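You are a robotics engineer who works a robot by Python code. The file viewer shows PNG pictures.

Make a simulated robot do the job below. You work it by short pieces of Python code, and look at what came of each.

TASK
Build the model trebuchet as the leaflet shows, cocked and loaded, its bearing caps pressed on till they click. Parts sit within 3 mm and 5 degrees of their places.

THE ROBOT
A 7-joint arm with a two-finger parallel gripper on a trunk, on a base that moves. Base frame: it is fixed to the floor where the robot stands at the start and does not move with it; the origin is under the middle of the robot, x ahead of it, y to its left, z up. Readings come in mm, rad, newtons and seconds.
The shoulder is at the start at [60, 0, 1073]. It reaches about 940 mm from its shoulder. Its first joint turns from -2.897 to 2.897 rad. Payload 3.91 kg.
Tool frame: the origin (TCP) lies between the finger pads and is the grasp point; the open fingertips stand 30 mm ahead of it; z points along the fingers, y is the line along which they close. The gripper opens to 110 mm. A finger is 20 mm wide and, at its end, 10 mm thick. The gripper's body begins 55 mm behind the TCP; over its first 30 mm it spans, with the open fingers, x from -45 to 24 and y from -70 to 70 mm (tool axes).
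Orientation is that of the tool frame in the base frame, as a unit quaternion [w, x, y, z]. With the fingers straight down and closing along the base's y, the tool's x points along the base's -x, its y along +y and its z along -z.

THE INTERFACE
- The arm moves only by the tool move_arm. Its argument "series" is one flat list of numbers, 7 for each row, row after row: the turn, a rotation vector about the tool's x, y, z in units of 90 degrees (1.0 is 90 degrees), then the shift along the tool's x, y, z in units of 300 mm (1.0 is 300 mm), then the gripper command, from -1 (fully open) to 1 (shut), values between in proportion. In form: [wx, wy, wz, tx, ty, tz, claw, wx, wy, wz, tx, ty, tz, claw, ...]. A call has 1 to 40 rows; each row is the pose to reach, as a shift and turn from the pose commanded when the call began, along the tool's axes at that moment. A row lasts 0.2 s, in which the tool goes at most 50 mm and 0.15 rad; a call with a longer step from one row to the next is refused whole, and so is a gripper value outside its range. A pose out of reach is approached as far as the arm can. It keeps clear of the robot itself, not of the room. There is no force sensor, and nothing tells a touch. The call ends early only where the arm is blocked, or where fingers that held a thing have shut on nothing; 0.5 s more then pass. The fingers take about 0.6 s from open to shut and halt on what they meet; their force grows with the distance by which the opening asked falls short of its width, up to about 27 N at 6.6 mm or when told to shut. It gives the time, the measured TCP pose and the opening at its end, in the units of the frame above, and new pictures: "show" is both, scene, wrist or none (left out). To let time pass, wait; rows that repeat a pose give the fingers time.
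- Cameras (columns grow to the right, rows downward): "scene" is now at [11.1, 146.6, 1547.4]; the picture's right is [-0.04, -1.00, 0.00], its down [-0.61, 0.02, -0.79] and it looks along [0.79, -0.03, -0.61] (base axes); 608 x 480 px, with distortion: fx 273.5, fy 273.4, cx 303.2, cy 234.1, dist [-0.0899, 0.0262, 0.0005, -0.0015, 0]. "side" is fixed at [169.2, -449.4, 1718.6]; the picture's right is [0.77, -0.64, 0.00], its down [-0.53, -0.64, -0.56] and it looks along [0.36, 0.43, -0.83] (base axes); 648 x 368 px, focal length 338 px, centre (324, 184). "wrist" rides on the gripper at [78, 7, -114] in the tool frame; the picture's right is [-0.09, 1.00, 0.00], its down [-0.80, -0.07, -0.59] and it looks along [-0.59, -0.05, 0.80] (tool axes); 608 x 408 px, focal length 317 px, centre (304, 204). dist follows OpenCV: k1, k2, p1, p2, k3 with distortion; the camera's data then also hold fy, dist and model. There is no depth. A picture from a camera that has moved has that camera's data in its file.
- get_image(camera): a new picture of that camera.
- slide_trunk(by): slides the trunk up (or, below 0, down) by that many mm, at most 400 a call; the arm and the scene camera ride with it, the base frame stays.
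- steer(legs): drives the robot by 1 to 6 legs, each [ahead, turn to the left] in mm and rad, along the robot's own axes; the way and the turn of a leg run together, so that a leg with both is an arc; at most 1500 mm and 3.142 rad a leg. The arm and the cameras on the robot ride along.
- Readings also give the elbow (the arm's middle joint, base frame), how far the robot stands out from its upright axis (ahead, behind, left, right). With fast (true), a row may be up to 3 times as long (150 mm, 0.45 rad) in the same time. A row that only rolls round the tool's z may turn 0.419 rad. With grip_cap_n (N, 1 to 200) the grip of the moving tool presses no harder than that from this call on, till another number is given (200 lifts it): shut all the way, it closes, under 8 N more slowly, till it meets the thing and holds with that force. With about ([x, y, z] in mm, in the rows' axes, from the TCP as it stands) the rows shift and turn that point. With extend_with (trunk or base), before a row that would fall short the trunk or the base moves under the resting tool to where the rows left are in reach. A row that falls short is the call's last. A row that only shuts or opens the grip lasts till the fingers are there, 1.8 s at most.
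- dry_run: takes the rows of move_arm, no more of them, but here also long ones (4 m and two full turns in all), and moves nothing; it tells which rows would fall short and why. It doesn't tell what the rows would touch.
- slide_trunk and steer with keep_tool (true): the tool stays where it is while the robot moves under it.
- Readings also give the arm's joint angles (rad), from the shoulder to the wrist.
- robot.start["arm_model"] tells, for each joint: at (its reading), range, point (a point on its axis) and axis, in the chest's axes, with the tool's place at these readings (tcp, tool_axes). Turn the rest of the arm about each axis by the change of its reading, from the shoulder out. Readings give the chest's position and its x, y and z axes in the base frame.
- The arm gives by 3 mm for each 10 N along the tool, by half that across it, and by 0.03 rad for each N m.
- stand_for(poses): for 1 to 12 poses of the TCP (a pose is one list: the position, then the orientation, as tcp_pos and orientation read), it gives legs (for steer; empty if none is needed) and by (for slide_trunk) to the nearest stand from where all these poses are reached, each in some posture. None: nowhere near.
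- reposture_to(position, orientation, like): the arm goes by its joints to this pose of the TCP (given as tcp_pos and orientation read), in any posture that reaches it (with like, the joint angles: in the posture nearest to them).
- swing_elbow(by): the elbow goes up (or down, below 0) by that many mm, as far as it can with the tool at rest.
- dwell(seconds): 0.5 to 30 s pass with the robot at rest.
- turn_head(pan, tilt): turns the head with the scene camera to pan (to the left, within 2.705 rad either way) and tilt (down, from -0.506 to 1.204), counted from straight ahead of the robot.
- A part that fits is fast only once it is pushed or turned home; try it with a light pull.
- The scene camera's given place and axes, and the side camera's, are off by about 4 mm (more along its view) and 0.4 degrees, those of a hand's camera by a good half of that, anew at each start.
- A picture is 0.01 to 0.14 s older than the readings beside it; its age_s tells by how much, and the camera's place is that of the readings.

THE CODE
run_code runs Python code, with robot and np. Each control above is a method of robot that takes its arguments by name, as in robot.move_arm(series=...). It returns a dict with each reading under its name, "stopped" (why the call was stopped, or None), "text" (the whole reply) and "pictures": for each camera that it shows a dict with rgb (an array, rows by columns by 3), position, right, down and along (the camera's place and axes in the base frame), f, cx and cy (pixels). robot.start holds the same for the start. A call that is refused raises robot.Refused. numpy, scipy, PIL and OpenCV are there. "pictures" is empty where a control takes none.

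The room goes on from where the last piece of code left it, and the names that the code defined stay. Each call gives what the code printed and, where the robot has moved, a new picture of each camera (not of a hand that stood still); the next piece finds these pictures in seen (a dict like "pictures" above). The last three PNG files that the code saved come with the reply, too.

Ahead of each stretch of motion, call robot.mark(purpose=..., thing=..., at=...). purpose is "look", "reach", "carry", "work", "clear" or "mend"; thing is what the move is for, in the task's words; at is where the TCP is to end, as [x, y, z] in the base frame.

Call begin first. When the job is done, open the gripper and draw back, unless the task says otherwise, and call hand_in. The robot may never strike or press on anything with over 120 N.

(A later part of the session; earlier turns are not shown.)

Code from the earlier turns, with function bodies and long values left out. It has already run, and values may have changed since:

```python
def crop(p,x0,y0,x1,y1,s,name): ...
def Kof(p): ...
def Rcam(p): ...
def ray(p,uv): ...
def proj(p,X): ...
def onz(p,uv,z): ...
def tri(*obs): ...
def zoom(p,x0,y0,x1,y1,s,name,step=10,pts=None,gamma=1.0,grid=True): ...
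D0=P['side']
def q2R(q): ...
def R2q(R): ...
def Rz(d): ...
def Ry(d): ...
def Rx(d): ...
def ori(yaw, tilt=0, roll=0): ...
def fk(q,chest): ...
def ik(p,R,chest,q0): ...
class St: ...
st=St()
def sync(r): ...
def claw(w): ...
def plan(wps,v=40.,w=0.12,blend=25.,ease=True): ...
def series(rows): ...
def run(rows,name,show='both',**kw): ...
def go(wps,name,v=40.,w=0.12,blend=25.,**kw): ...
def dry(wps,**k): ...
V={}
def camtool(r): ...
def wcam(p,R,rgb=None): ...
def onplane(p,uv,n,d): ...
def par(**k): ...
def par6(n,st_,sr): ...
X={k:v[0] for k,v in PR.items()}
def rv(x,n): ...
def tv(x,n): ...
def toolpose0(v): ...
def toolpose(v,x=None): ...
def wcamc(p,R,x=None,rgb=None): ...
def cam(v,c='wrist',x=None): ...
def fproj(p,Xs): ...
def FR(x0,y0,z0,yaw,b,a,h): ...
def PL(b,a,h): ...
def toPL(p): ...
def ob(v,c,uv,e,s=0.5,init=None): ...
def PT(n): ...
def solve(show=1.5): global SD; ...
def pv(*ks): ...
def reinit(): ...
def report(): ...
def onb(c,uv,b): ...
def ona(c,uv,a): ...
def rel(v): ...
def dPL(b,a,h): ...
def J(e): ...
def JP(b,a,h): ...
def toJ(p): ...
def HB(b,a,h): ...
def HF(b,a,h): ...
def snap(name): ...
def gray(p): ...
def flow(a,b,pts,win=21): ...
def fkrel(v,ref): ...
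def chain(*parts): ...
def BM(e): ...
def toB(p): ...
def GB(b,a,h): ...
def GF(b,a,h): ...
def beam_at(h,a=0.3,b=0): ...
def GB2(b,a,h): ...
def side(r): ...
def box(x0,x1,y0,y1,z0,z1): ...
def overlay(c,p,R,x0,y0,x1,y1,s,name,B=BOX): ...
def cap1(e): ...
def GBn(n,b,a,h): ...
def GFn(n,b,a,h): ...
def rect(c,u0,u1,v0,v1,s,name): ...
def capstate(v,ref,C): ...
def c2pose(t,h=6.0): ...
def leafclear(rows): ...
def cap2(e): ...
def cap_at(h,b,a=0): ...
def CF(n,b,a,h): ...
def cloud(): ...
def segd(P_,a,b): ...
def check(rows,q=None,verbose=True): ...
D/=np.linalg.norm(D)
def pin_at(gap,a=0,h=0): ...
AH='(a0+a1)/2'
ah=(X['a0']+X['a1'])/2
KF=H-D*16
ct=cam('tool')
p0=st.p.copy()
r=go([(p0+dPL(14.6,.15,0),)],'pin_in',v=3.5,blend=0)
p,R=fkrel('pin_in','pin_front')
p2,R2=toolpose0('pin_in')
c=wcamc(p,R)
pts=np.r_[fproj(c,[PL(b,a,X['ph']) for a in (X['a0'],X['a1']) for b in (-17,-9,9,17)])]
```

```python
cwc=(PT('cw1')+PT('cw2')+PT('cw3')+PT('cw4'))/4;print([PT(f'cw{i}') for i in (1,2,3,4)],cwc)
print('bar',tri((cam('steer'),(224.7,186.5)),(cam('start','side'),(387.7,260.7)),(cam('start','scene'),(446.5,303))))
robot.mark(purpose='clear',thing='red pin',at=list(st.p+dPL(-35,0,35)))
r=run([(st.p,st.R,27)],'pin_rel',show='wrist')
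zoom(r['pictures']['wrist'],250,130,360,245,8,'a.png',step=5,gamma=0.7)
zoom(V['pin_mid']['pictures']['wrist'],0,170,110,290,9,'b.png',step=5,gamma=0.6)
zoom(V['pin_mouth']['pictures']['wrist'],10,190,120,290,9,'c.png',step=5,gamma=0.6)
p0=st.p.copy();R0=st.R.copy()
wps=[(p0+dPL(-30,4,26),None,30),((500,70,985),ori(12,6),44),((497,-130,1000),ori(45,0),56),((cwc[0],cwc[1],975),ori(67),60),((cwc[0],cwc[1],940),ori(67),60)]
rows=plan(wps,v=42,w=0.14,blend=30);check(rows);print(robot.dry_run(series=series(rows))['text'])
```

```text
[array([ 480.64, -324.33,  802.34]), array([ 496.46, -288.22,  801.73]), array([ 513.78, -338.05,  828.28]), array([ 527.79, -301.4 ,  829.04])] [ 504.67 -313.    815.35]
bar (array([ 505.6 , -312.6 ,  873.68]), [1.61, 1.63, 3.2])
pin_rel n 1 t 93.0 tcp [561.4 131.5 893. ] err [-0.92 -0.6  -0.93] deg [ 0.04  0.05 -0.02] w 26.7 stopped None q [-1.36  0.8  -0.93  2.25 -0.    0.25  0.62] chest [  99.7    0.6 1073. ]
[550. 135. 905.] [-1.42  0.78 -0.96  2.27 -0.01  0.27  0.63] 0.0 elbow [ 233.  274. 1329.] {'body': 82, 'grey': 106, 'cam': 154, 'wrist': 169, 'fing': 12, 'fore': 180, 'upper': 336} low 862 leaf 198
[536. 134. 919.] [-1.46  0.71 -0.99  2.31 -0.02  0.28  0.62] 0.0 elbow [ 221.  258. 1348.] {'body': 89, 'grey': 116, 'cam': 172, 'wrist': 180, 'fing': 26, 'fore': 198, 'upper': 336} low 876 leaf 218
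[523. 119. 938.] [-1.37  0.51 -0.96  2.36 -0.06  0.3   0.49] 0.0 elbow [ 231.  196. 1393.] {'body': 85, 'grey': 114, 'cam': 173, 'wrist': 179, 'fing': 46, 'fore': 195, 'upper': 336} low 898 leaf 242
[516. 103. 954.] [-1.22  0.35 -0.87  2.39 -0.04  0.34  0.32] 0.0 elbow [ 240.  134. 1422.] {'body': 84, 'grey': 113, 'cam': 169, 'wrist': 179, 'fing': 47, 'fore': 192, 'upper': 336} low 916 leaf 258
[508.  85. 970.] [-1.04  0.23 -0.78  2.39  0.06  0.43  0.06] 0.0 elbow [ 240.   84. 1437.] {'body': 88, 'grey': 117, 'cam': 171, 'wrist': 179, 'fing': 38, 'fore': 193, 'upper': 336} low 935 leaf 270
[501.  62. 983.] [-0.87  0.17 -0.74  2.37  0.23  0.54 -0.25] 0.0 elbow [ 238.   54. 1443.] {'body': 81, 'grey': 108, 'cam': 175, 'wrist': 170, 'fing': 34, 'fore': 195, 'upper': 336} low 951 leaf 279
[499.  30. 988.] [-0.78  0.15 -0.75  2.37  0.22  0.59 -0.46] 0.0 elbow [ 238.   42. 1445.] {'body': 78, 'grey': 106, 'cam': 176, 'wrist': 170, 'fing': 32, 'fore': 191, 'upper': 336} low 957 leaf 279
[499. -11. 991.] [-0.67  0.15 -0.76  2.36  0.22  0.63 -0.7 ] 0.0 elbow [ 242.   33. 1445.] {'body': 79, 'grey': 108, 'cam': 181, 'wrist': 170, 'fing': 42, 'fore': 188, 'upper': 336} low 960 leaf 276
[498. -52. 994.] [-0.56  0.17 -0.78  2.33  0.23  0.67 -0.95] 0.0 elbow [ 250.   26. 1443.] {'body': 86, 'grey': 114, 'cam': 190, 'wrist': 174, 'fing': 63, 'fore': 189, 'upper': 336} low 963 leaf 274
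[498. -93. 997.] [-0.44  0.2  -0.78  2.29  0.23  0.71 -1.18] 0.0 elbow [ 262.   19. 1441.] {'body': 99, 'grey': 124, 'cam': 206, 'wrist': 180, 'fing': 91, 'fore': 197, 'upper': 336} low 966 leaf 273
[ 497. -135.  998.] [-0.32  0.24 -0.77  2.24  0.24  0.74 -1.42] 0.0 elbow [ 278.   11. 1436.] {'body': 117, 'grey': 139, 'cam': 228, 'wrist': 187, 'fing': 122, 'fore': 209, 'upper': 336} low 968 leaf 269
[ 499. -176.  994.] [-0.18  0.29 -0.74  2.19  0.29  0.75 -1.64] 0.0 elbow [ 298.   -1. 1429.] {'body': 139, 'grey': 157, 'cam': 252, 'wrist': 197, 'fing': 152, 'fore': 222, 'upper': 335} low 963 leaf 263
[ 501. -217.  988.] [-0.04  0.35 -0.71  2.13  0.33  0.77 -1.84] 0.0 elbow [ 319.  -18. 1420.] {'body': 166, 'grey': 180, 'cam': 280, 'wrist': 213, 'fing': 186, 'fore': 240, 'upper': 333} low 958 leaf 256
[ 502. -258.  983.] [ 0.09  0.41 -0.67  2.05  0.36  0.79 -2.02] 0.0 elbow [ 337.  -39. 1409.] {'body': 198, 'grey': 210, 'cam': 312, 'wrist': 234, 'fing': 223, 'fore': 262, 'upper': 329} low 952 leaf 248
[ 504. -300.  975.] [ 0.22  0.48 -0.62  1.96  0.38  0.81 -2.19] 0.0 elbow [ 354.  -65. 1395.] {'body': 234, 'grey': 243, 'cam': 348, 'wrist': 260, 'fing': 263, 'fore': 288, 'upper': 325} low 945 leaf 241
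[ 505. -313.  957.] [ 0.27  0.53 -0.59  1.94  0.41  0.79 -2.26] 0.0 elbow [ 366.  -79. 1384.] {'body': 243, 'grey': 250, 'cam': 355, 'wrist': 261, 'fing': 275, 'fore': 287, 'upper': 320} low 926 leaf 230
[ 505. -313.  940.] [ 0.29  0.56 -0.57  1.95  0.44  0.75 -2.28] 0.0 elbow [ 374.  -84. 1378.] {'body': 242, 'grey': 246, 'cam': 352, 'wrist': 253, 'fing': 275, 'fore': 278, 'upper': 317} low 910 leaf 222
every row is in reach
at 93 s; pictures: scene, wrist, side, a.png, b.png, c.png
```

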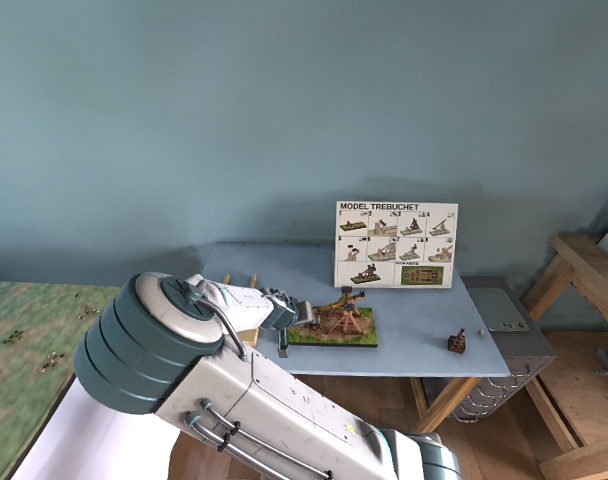

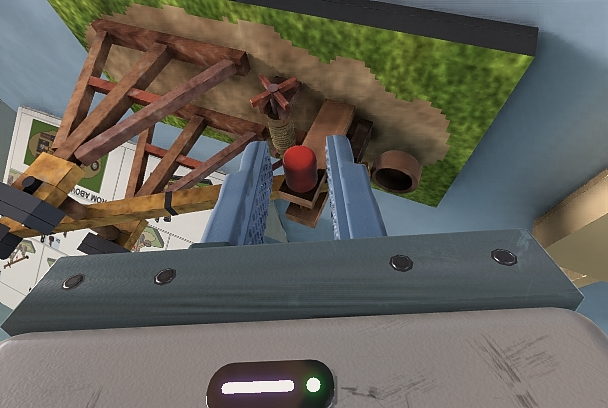

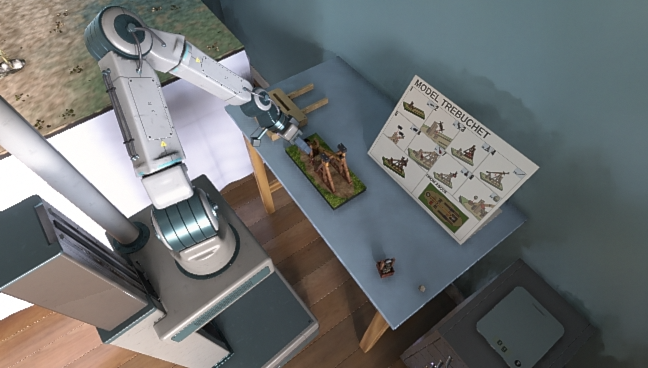

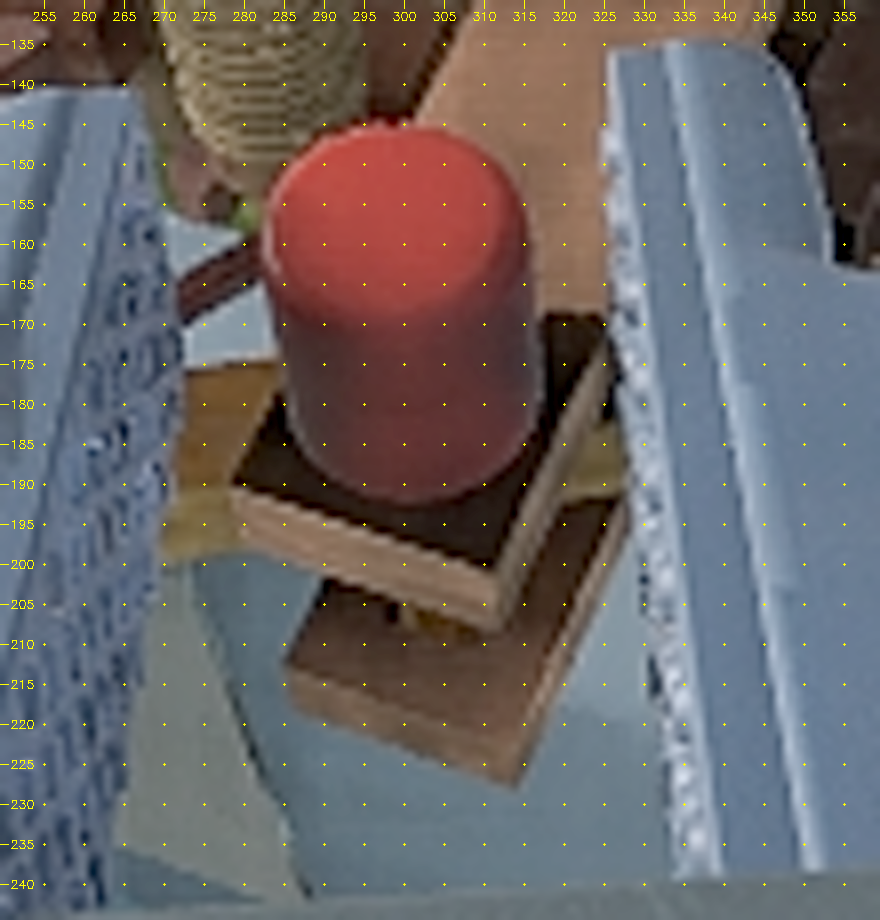

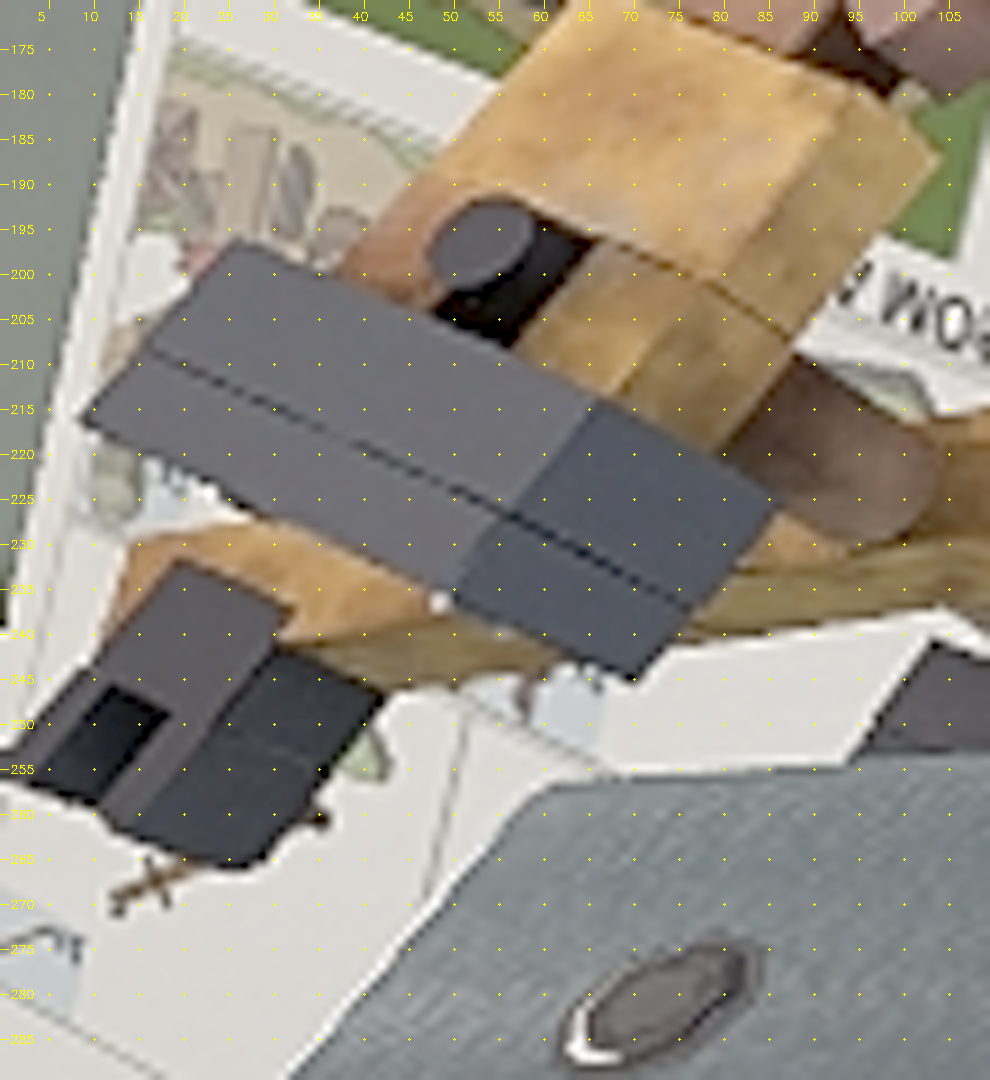

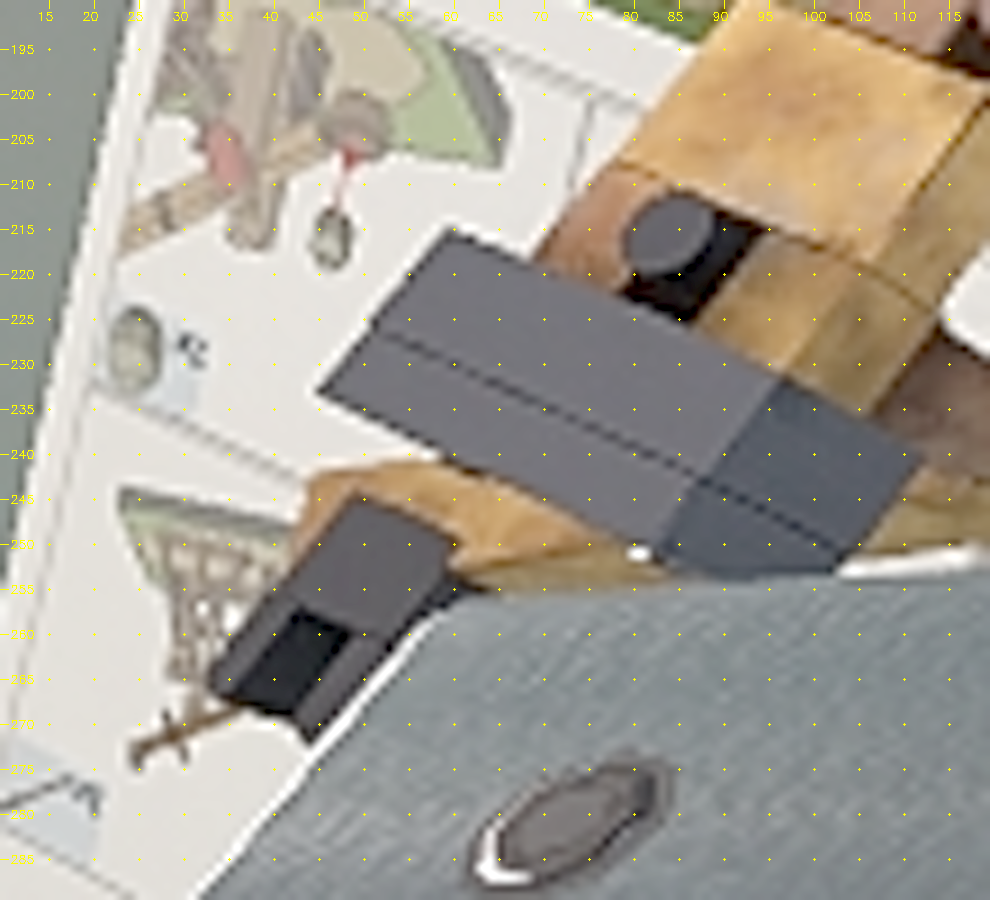

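```python
robot.mark(purpose='reach',thing='counterweight',at=[505,-313,893])
r=run(rows,'cw_pre')
zoom(r['pictures']['wrist'],230,40,380,180,8,'a.png',step=10,gamma=0.7)
zoom(r['pictures']['scene'],270,275,385,355,9,'b.png',step=10,gamma=0.8)
```

```text
cw_pre n 17 t 97.1 tcp [ 505.1 -313.1  937.6] err [ 0.43 -0.1  -2.4 ] deg [0.03 0.16 0.25] w 60.3 stopped None q [ 0.31  0.56 -0.53  1.96  0.41  0.74 -2.26] chest [  99.5   -1.1 1074.7]
at 97 s; pictures: scene, wrist, side, a.png, b.png
```

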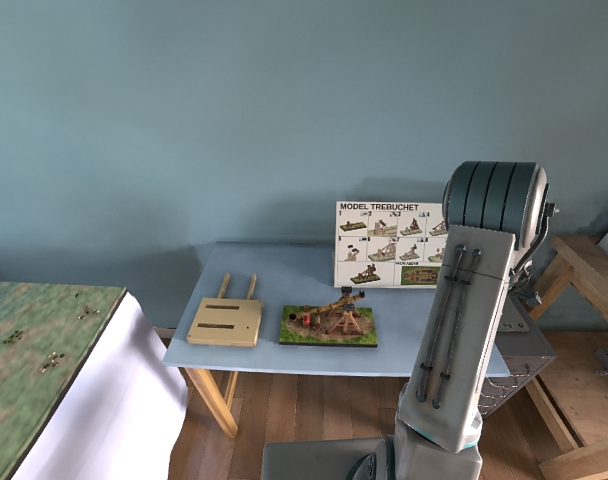

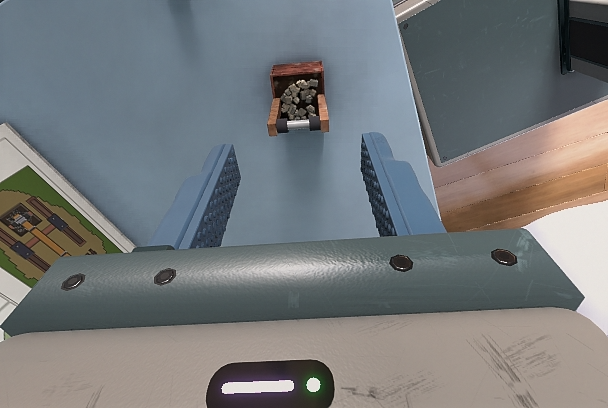

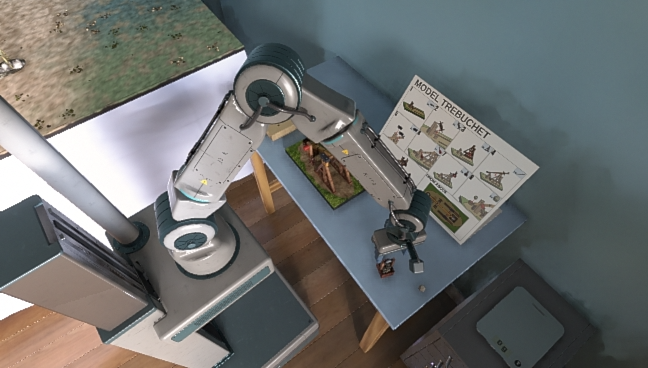

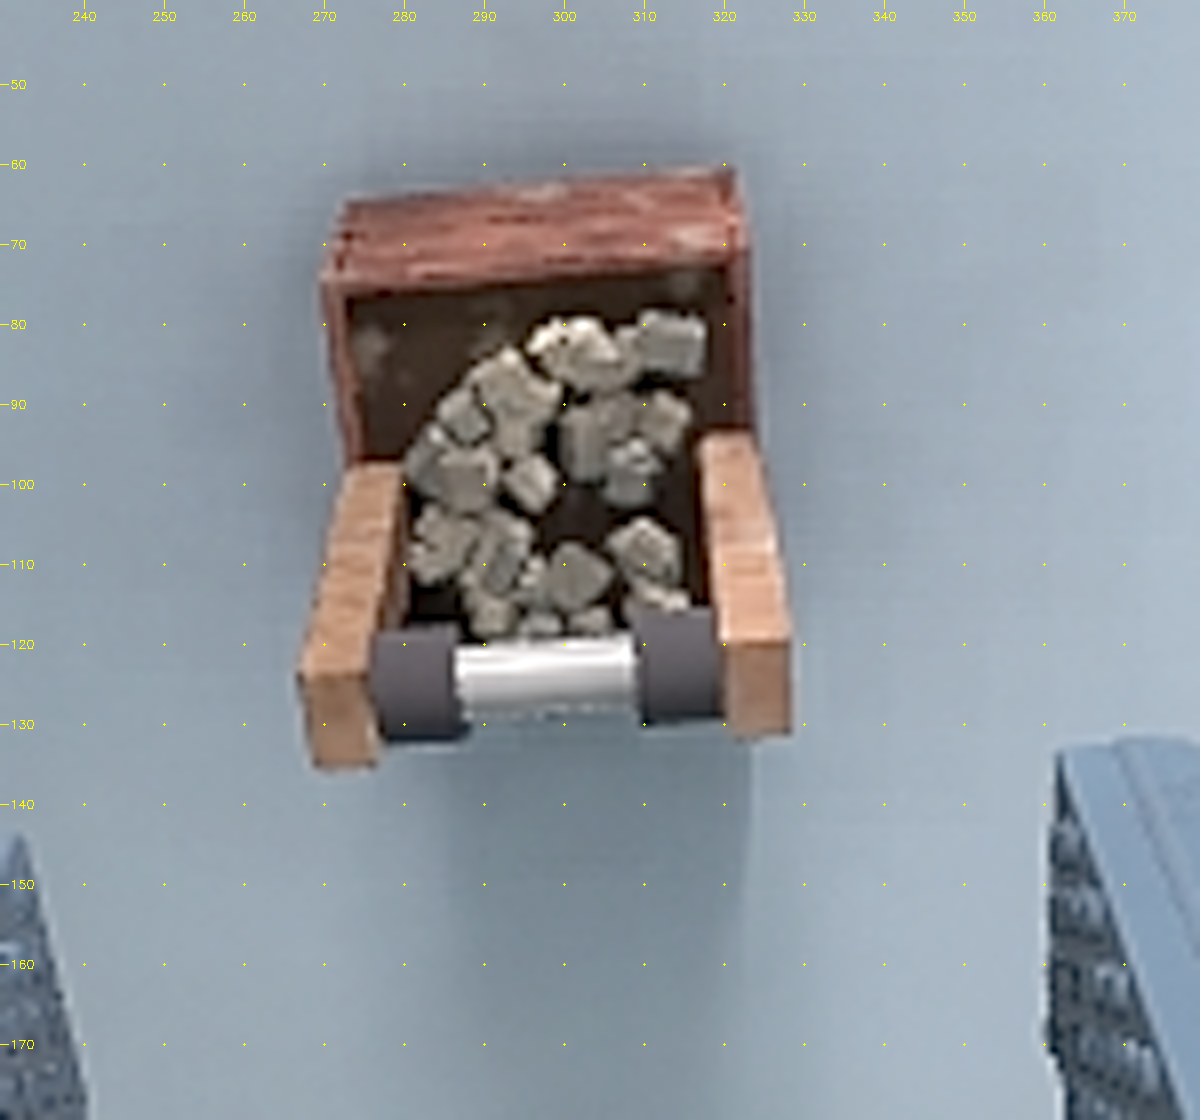

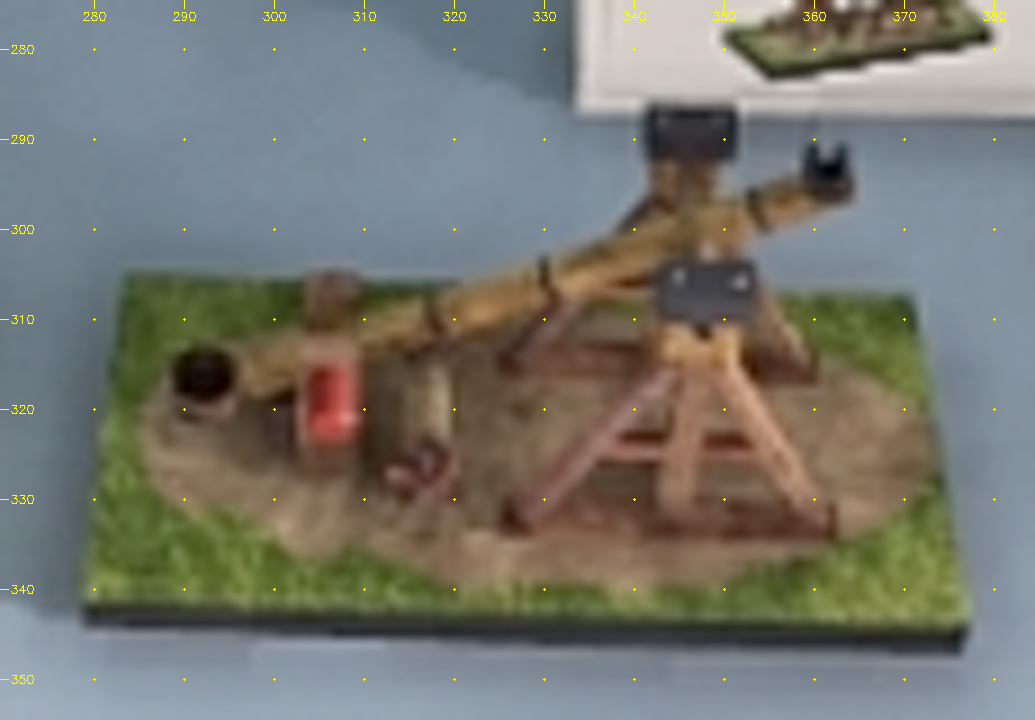

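```python
par(ux=505,uy=-313,uyaw=-23,ub=18,ua=20,uh=28,us=13,usa=4,ut=76,ubar=72,uc=6.5)
def CW(e): return f'FR(ux,uy,pz-th,uyaw,{e})'
for uv,e in [((272.5,64.7),'ub,-ua,0'),((321.5,60.5),'-ub,-ua,0'),((269.3,74.7),'ub,-ua,uh'),((323.3,70),'-ub,-ua,uh'),((266.5,124),'ub,-usa,ut'),((275,123.3),'us,-usa,ut'),((268.5,136),'ub,usa,ut'),((276.7,135.4),'us,usa,ut'),((320.3,119.8),'-us,-usa,ut'),((328.6,119.1),'-ub,-usa,ut'),((320.7,131.9),'-us,usa,ut'),((328.6,131.3),'-ub,usa,ut'),((286.6,124.7),'uc,0,ubar'),((309,123.2),'-uc,0,ubar')]: ob('cw_pre','wrist',uv,CW(e))
for uv,e in [((222.7,142),'-ub,-ua,0'),((252.3,150.7),'-ub,ua,0'),((214.3,175),'ub,-ua,uh'),((244,182.5),'ub,ua,uh'),((218.5,198.3),'ub,-usa,ut'),((225.2,199.8),'ub,usa,ut')]: ob('steer','wrist',uv,CW(e))
for uv,e in [((239.3,204),'-ub,-ua,0'),((265.3,210.5),'-ub,ua,0'),((231.7,233),'ub,-ua,uh'),((258,238.7),'ub,ua,uh')]: ob('start','wrist',uv,CW(e))
# fork, in the plate frame
par(qa=-42,qb=(0,1),qw=5.5,qo=6.5,qi=3.3,qlow=134,qfl=145,qtop=154,gFb5=(0,1),gFa5=(0,.4))
def Q(b,a,h): return f'[qb+({b}),qa+({a}),{h}]'
for uv,e in [((49.3,244),Q('-qw','-qo','qlow')),((61,249.3),Q('-qw','qo','qlow')),((43,257),Q('-qw','-qi','qfl')),((48.7,259.5),Q('-qw','qi','qfl')),((31.7,266.3),Q('-qw','-qo','qtop')),((44,272.7),Q('-qw','qo','qtop')),
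 ((59.3,214.7),CF(5,'-cw_','-cl',0)),((44.7,233),CF(5,'-cw_','-cl','chh')),((96.3,231.7),CF(5,'-cw_','cl',0)),((112.7,240.3),CF(5,'cw_','cl',0)),((285.6,220.7),'[-pb1,a0,ph]'),((297.6,215.2),f'[-pb1,{AH}-hw,hz+hw]')]: ob('pin_mouth','wrist',uv,e)
for uv,e in [((19.3,231.5),Q('-qw','-qo','qlow')),((32.5,237),Q('-qw','qo','qlow')),((12.3,245.5),Q('-qw','-qi','qfl')),((18.7,248.5),Q('-qw','qi','qfl')),((27,266.5),Q('qw','qo','qtop')),
 ((26,196),CF(5,'-cw_','-cl',0)),((8.3,216.3),CF(5,'-cw_','-cl','chh')),((66,214),CF(5,'-cw_','cl',0)),((87,225.3),CF(5,'cw_','cl',0)),((69.7,245.7),CF(5,'cw_','cl','chh')),((104.3,187),GFn(5,'ht','hl','hlow')),((295.4,198),f'[-pb1,{AH}-hw,hz+hw]'),((287.6,223.3),'[pb0,a0,ph]')]: ob('pin_mid','wrist',uv,e)
ob('c1_over','wrist',(373.7,220.5),Q('qw','qo','qtop'))
ob('cw_pre','scene',(361.3,293.5),Q(0,0,'qfl+2'),1.0)
solve(2.5);pv('ux uy uyaw ub ua uh us usa ut ubar uc qa qb qw qo qi qlow qfl qtop pz th');rel('cw_pre')
c=cam('pin_mid');print('axle end',onb(c,(53.5,196.3),-39.2),'beam end low corner',onb(c,(14,229.5),-5),'beam underside',onb(c,(105,215.7),-5),onb(c,(25,227.7),-5),'top',onb(c,(90,232.3),-5))
print('cup',tri((cam('pin_front'),(379.5,218.2)),(cam('pin_in'),(392.5,179)),(cam('cw_pre','scene'),(292,316.4))),toPL(tri((cam('pin_in'),(392.5,179)),(cam('cw_pre','scene'),(292,316.4)))[0]),onb(cam('pin_in'),(392.5,179),0))
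rect(cam('cw_pre'),300,400,5,95,9,'a.png')
```

```text
res winch_pre wrist FR(c2x,c2y,pz-th+chh,c2yaw,cl,-cw_,0) [ 0.73 -1.32]
res jig1 wrist FR(bx,by,bz,byaw,-bw,bd2+bdw,-bh) [ 0.31 -1.81]
res fB_pre wrist FR(jx,jy,jz,jyaw,-(js0+js1)/2+fFb+(ht),fFa+(hl),hlow) [-0.17  1.49]
res c1_over wrist FR(px,py,pz,pyaw,(sb0+sb1)/2+gBb3+(-ht2),gBa3+(hl2),gtop-ftop+ftop) [ 1.1 -0.6]
cost 171.89419557701513 nobs 1126
ux=505.53±0.49; uy=-313.40±0.44; uyaw=-22.91±0.27; ub=17.91±0.14; ua=19.71±0.21; uh=26.00±0.73; us=13.10±0.16; usa=3.76±0.11; ut=71.24±0.69; ubar=65.71±0.88; uc=6.72±0.23; qa=-36.26±0.48; qb=-0.43±0.37; qw=5.01±0.19; qo=5.45±0.18; qi=2.61±0.20; qlow=134.84±0.35; qfl=143.38±0.36; qtop=150.98±0.37; pz=820.12±0.44; th=18.63±0.28
cw_pre true [ 504.97 -313.5   938.13] minus cmd [ 0.3  -0.5  -1.87] rot [0.02 0.18 0.29] plate [ -60.78 -328.8   118.  ]
axle end [-39.2    1.14 112.87] beam end low corner [ -5.   -46.68 135.4 ] beam underside [ -5.     1.8  106.84] [ -5.   -40.87 131.87] top [ -5.     0.39 118.99]
cup (array([605.75, 163.72, 847.98]), [0.67, 0.83, 0.85]) [  3.64 155.17  26.11] [  0.   154.57  28.36]
at 97 s; pictures: a.png
```

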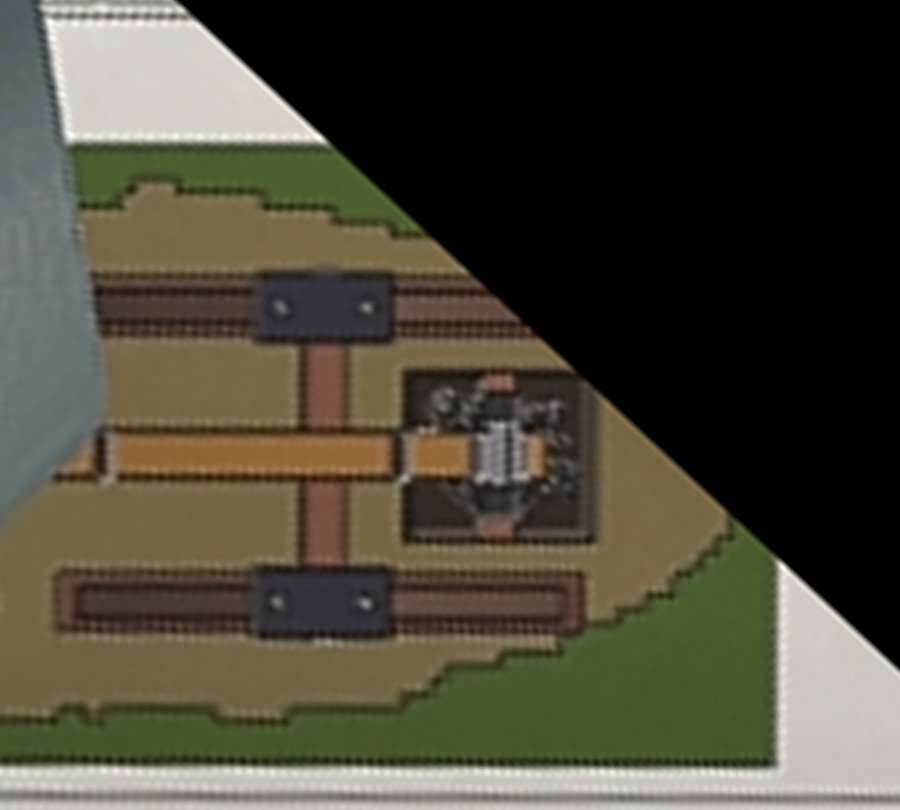

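```python
g=np.array([X['ux']-0.2,X['uy']+0.3,883.]);o=ori(90+X['uyaw']-0.2)
robot.mark(purpose='reach',thing='counterweight',at=list(g))
r=run(chain(([(g+[0,0,25],o,56),(g,o,50)],dict(v=18)),('grip',0)),'cw_grip')
zoom(r['pictures']['wrist'],220,70,380,210,8,'a.png',step=10,gamma=0.7)
```

```text
cw_grip n 6 t 99.1 tcp [ 505.8 -313.8  882.7] err [ 0.47 -0.7  -0.3 ] deg [-0.03  0.25  0.11] w 35.4 stopped None q [ 0.36  0.66 -0.47  1.97  0.49  0.63 -2.33] chest [  99.4   -1.  1074.3]
at 99 s; pictures: scene, wrist, side, a.png
```

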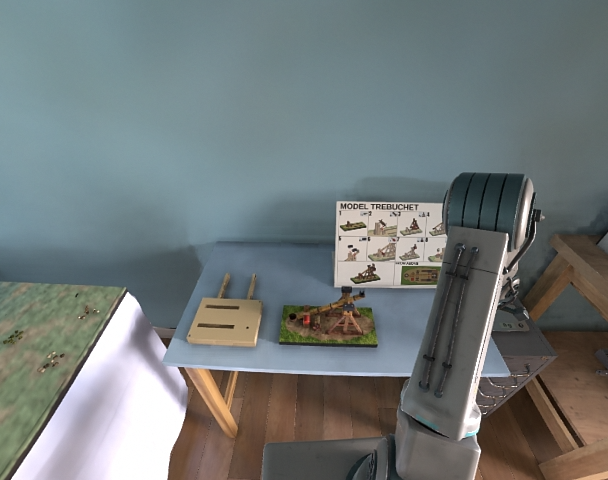

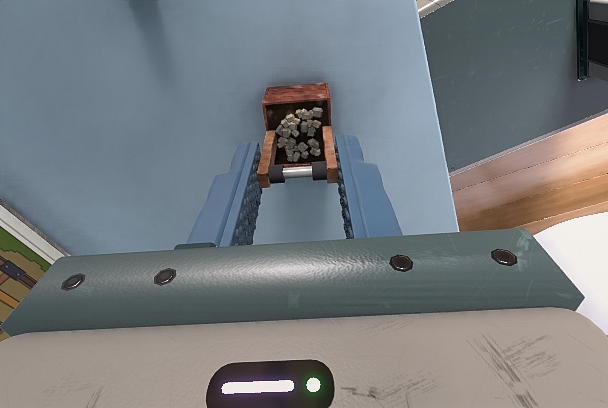

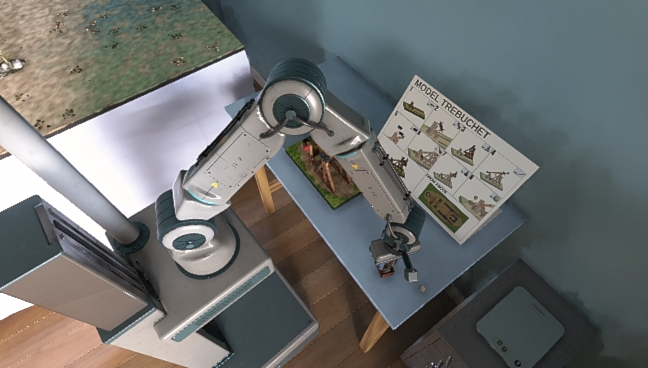

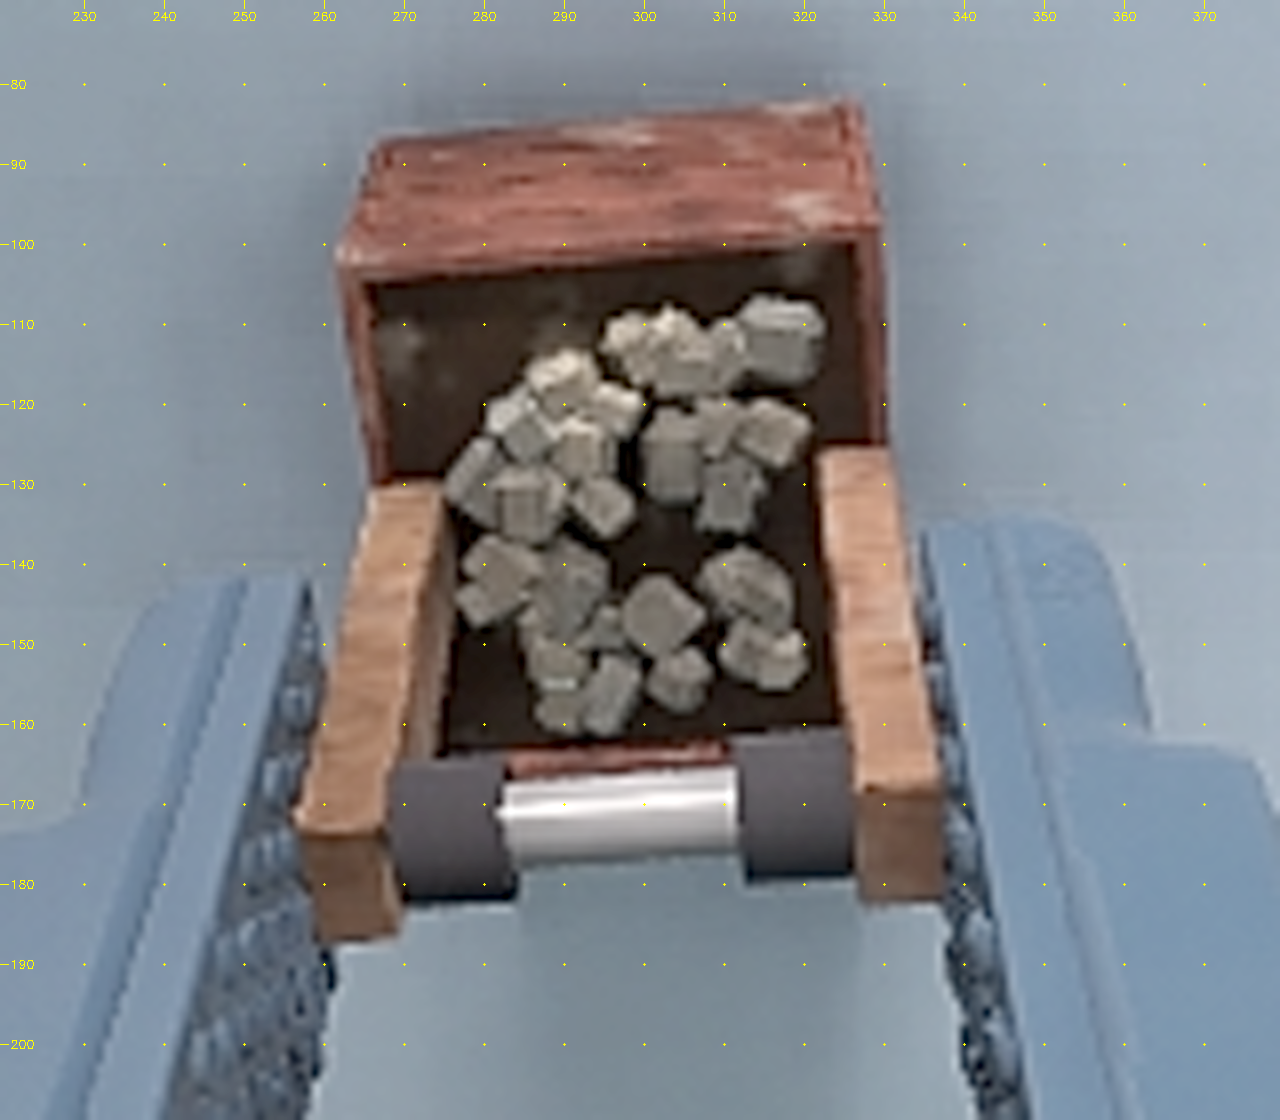

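```python
par(ush=(0,1))
for uv,e in [((266.5,87),'ush+ub,-ua,0'),((327,82),'ush-ub,-ua,0'),((261.5,102),'ush+ub,-ua,uh'),((330,96.5),'ush-ub,-ua,uh'),((256.3,173.3),'ush+ub,-usa,ut'),((267.7,172.5),'ush+us,-usa,ut'),((259.3,187.6),'ush+ub,usa,ut'),((270,187),'ush+us,usa,ut'),((326.7,168.2),'ush-us,-usa,ut'),((337.7,167.4),'ush-ub,-usa,ut'),((327,182.8),'ush-us,usa,ut'),((337.6,182.2),'ush-ub,usa,ut'),((282.3,172.6),'ush+uc,0,ubar'),((312,170.6),'ush-uc,0,ubar'),((265.5,130.3),'ush+ub,-usa,uh'),((330.7,125.2),'ush-ub,-usa,uh')]: ob('cw_grip','wrist',uv,CW(e))
solve(3.1);pv('ux uy uyaw ub ua uh us usa ut ubar uc ush');p,R=rel('cw_grip')
BAR=R.T@(np.array(eval(CW('ush,0,ubar'),globals(),X))-p);print(BAR)
ow=ori(90+X['pyaw']-0.1)
def bar_at(a,h,b=None): return PL(X['qb'] if b is None else b,a,h)-ow@BAR
p0=st.p.copy()
wps=[(p0+[0,0,25],),(p0+[8,20,105],),(bar_at(-115,166),ow),(bar_at(-68,160),ow)]
robot.mark(purpose='carry',thing='counterweight',at=list(bar_at(X['qa'],146)))
r=run(chain((wps,dict(v=34,w=0.12,blend=30)),([(bar_at(-56,158.5),)],dict(v=6))),'cw_near')
zoom(r['pictures']['wrist'],200,110,400,245,7,'a.png',step=10,gamma=0.7)
zoom(r['pictures']['scene'],325,260,405,340,11,'b.png',step=5,gamma=0.8)
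```

```text
res jig1 wrist FR(bx,by,bz,byaw,-bw,bd2+bdw,-bh) [ 0.31 -1.82]
cost 178.36431771119476 nobs 1158
ux=505.36±0.45; uy=-313.47±0.39; uyaw=-23.14±0.20; ub=17.86±0.09; ua=19.66±0.17; uh=26.06±0.52; us=12.96±0.11; usa=3.79±0.07; ut=71.79±0.50; ubar=66.48±0.57; uc=6.75±0.15; ush=-0.29±0.66
cw_grip true [ 505.2  -313.54  883.01] minus cmd [-0.13 -0.44  0.01] rot [0.06 0.17 0.16] plate [ -60.53 -328.82   62.9 ]
[-0.13  0.12 15.06]
cw_near n 17 t 102.8 tcp [585.7 -46.8 993.2] err [-0.99 -0.36 -0.46] deg [0.17 0.16 0.15] w 35.4 stopped None q [-0.27  0.36 -0.46  2.04  0.22  0.8  -1.8 ] chest [  99.5   -0.9 1074.6]
at 103 s; pictures: scene, wrist, side, a.png, b.png
```

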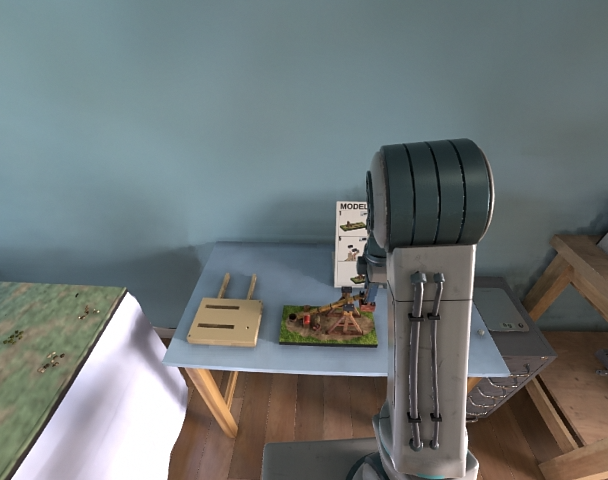

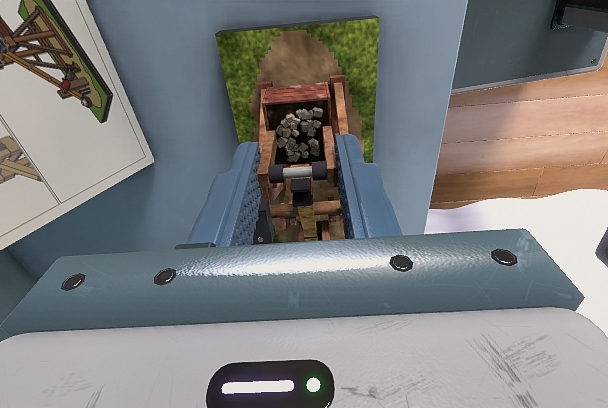

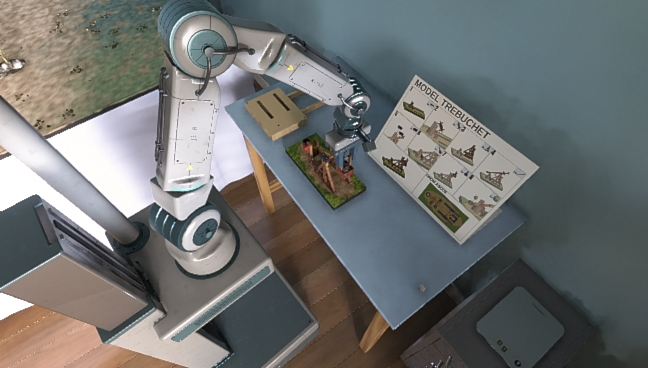

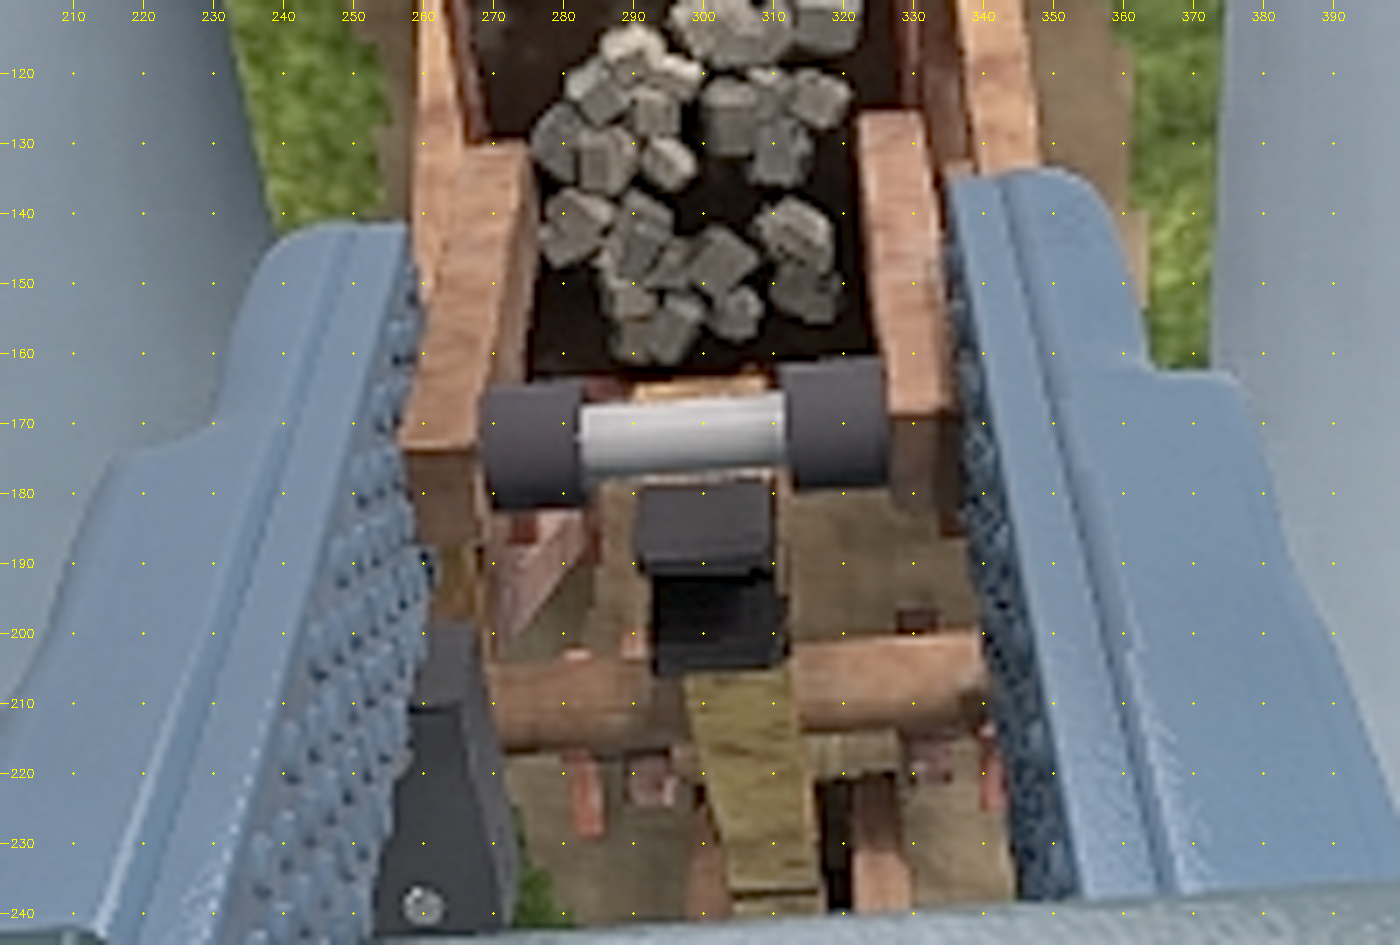

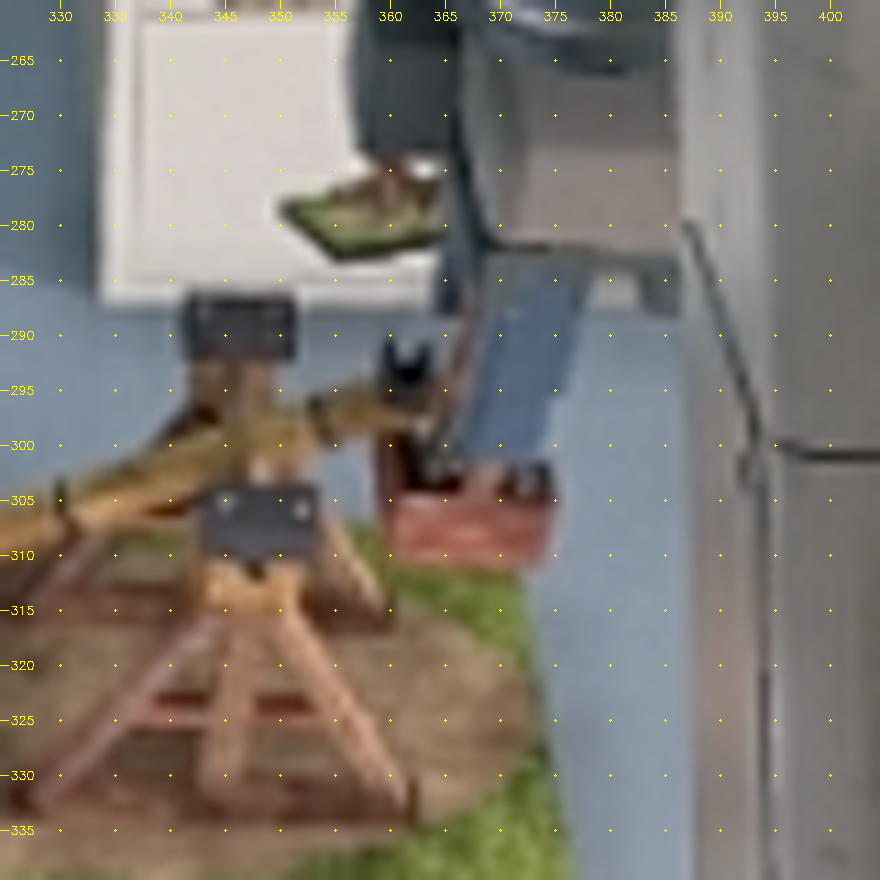

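```python
W=r['pictures']['wrist'];c=cam('cw_near')
zoom(W,275,155,325,215,18,'a.png',step=5,gamma=0.5,pts=fproj(c,[PL(X['qb']+b*X['qw'],X['qa']+a*X['qo'],h) for b in (-1,1) for a,h in ((-1,X['qtop']),(1,X['qtop']),(-1,X['qfl']))]))
zoom(W,200,5,400,100,6,'b.png',step=10,gamma=0.8,pts=fproj(c,[PL(b*X['pw'],X['aR'],0) for b in (-1,1)]))
print(fproj(c,[PL(b*X['pw'],X['aR'],0) for b in (-1,1)]),fproj(c,PT('lBL')))
```

```text
[[377.48  17.21]
 [212.79  33.2 ]] [[153.34 160.5 ]]
at 103 s; pictures: a.png, b.png
```

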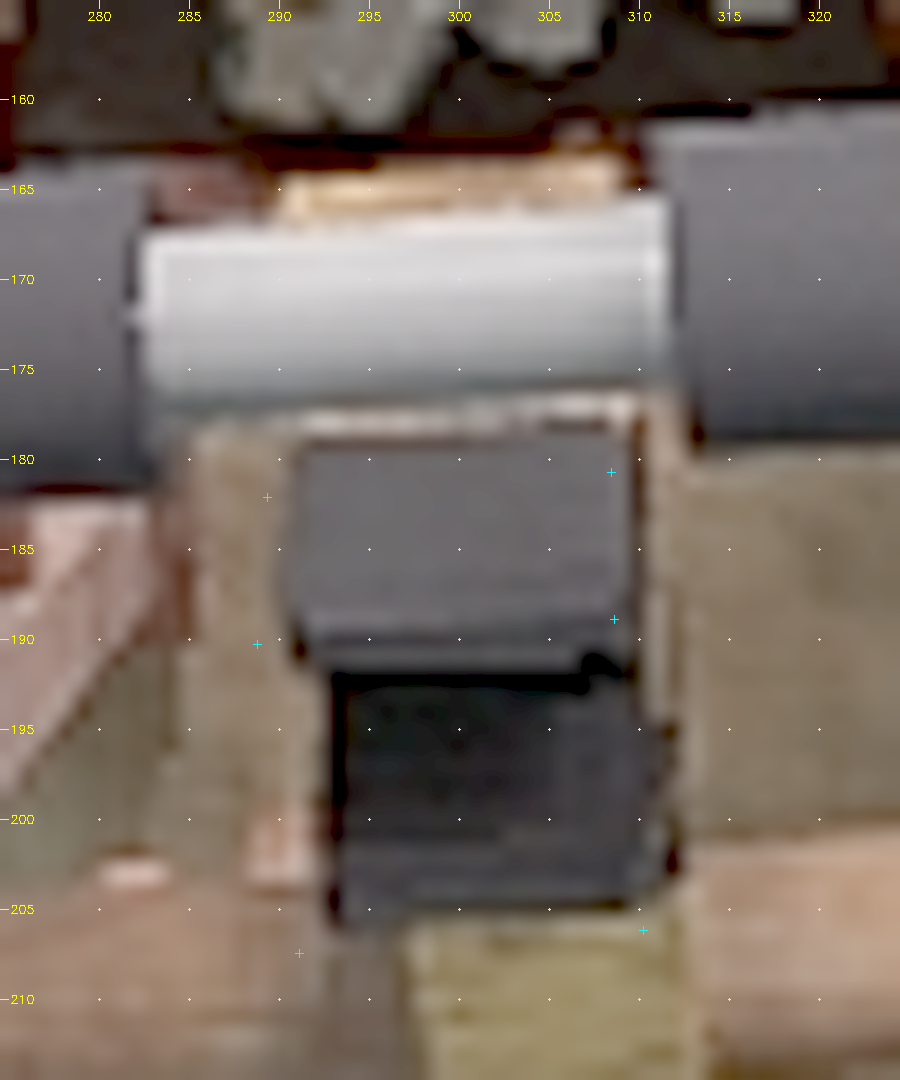

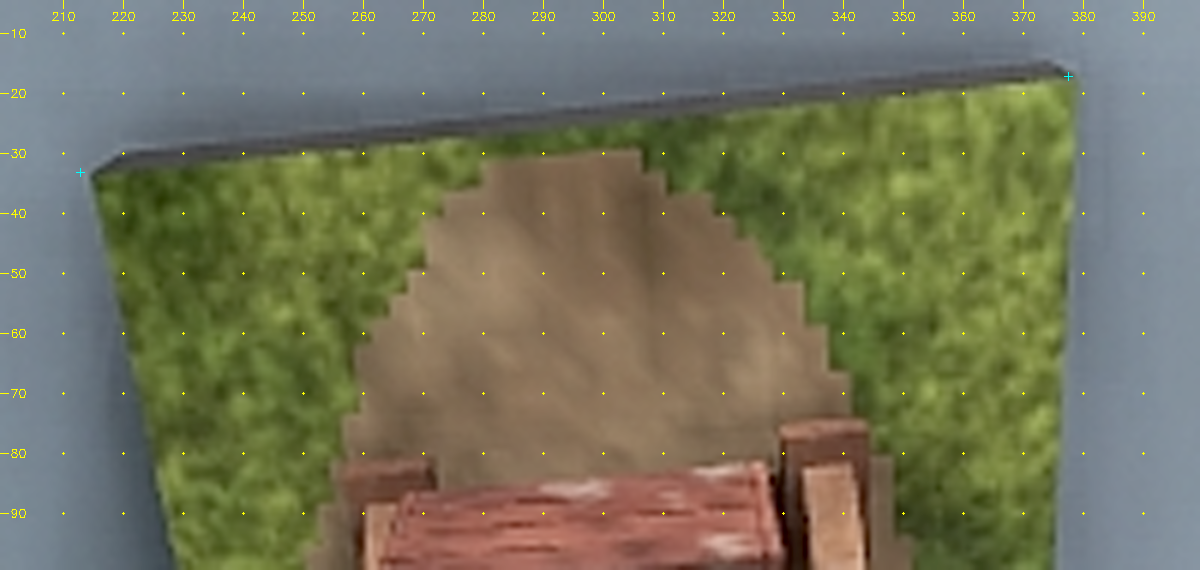

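```python
for uv,e in [((290,189.3),Q('qw','-qo','qtop')),((309.7,188),Q('-qw','-qo','qtop')),((292.5,206.2),Q('qw','qo','qtop')),((311.7,204.8),Q('-qw','qo','qtop')),((214.5,33.5),'[pw,aR,0]'),((379.3,17.3),'[-pw,aR,0]')]: ob('cw_near','wrist',uv,e)
solve(3.1);pv('qa qb qtop qfl qo qi');p,R=rel('cw_grip');BAR=R.T@(np.array(eval(CW('ush,0,ubar'),globals(),X))-p);p,R=rel('cw_near')
now=toPL(p+R@BAR);print('bar now',now)
p0=st.p.copy()
def to(b,a,h): return p0+dPL(*(np.array([b,a,h])-now))
r=go([(to(X['qb'],X['qa']-7,156.8),),(to(X['qb'],X['qa'],154.8),)],'cw_over',v=4.5,blend=2)
p,R=fkrel('cw_over','cw_near');p2,R2=toolpose0('cw_over');print(toPL(p+R@BAR),toPL(p2+R2@BAR))
W=r['pictures']['wrist'];c=wcamc(p,R)
zoom(W,270,135,330,195,16,'a.png',step=5,gamma=0.5,pts=fproj(c,[PL(X['qb']+b*X['qw'],X['qa']+a*X['qo'],h) for b in (-1,1) for a,h in ((-1,X['qtop']),(1,X['qtop']),(-1,X['qfl']))]))
zoom(W,200,0,400,245,5,'b.png',step=10,gamma=0.7,pts=fproj(c,[PL(b*X['pw'],X['aR'],0) for b in (-1,1)]))
```

```text
res jig1 wrist FR(bx,by,bz,byaw,-bw,bd2+bdw,-bh) [ 0.31 -1.81]
cost 180.84634338946603 nobs 1170
qa=-36.54±0.34; qb=-0.18±0.26; qtop=150.88±0.35; qfl=143.33±0.34; qo=5.41±0.11; qi=2.62±0.20
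cw_grip true [ 505.18 -313.54  882.99] minus cmd [-0.15 -0.44 -0.01] rot [0.06 0.17 0.16] plate [ -60.42 -328.81   62.91]
cw_near true [586.5  -47.   993.68] minus cmd [-0.19 -0.55  0.01] rot [0.16 0.11 0.17] plate [ -0.38 -56.68 173.6 ]
bar now [ -0.53 -56.51 158.56]
cw_over n 7 t 104.6 tcp [589.8 -27.4 988.8] err [ 1.18 -0.84 -1.1 ] deg [ 0.17  0.16 -0.01] w 35.4 stopped None q [-0.3   0.36 -0.44  2.04  0.22  0.79 -1.76] chest [  99.7   -0.9 1074.6]
[  0.34 -36.16 154.33] [  0.95 -37.41 153.66]
at 105 s; pictures: scene, wrist, side, a.png, b.png
```

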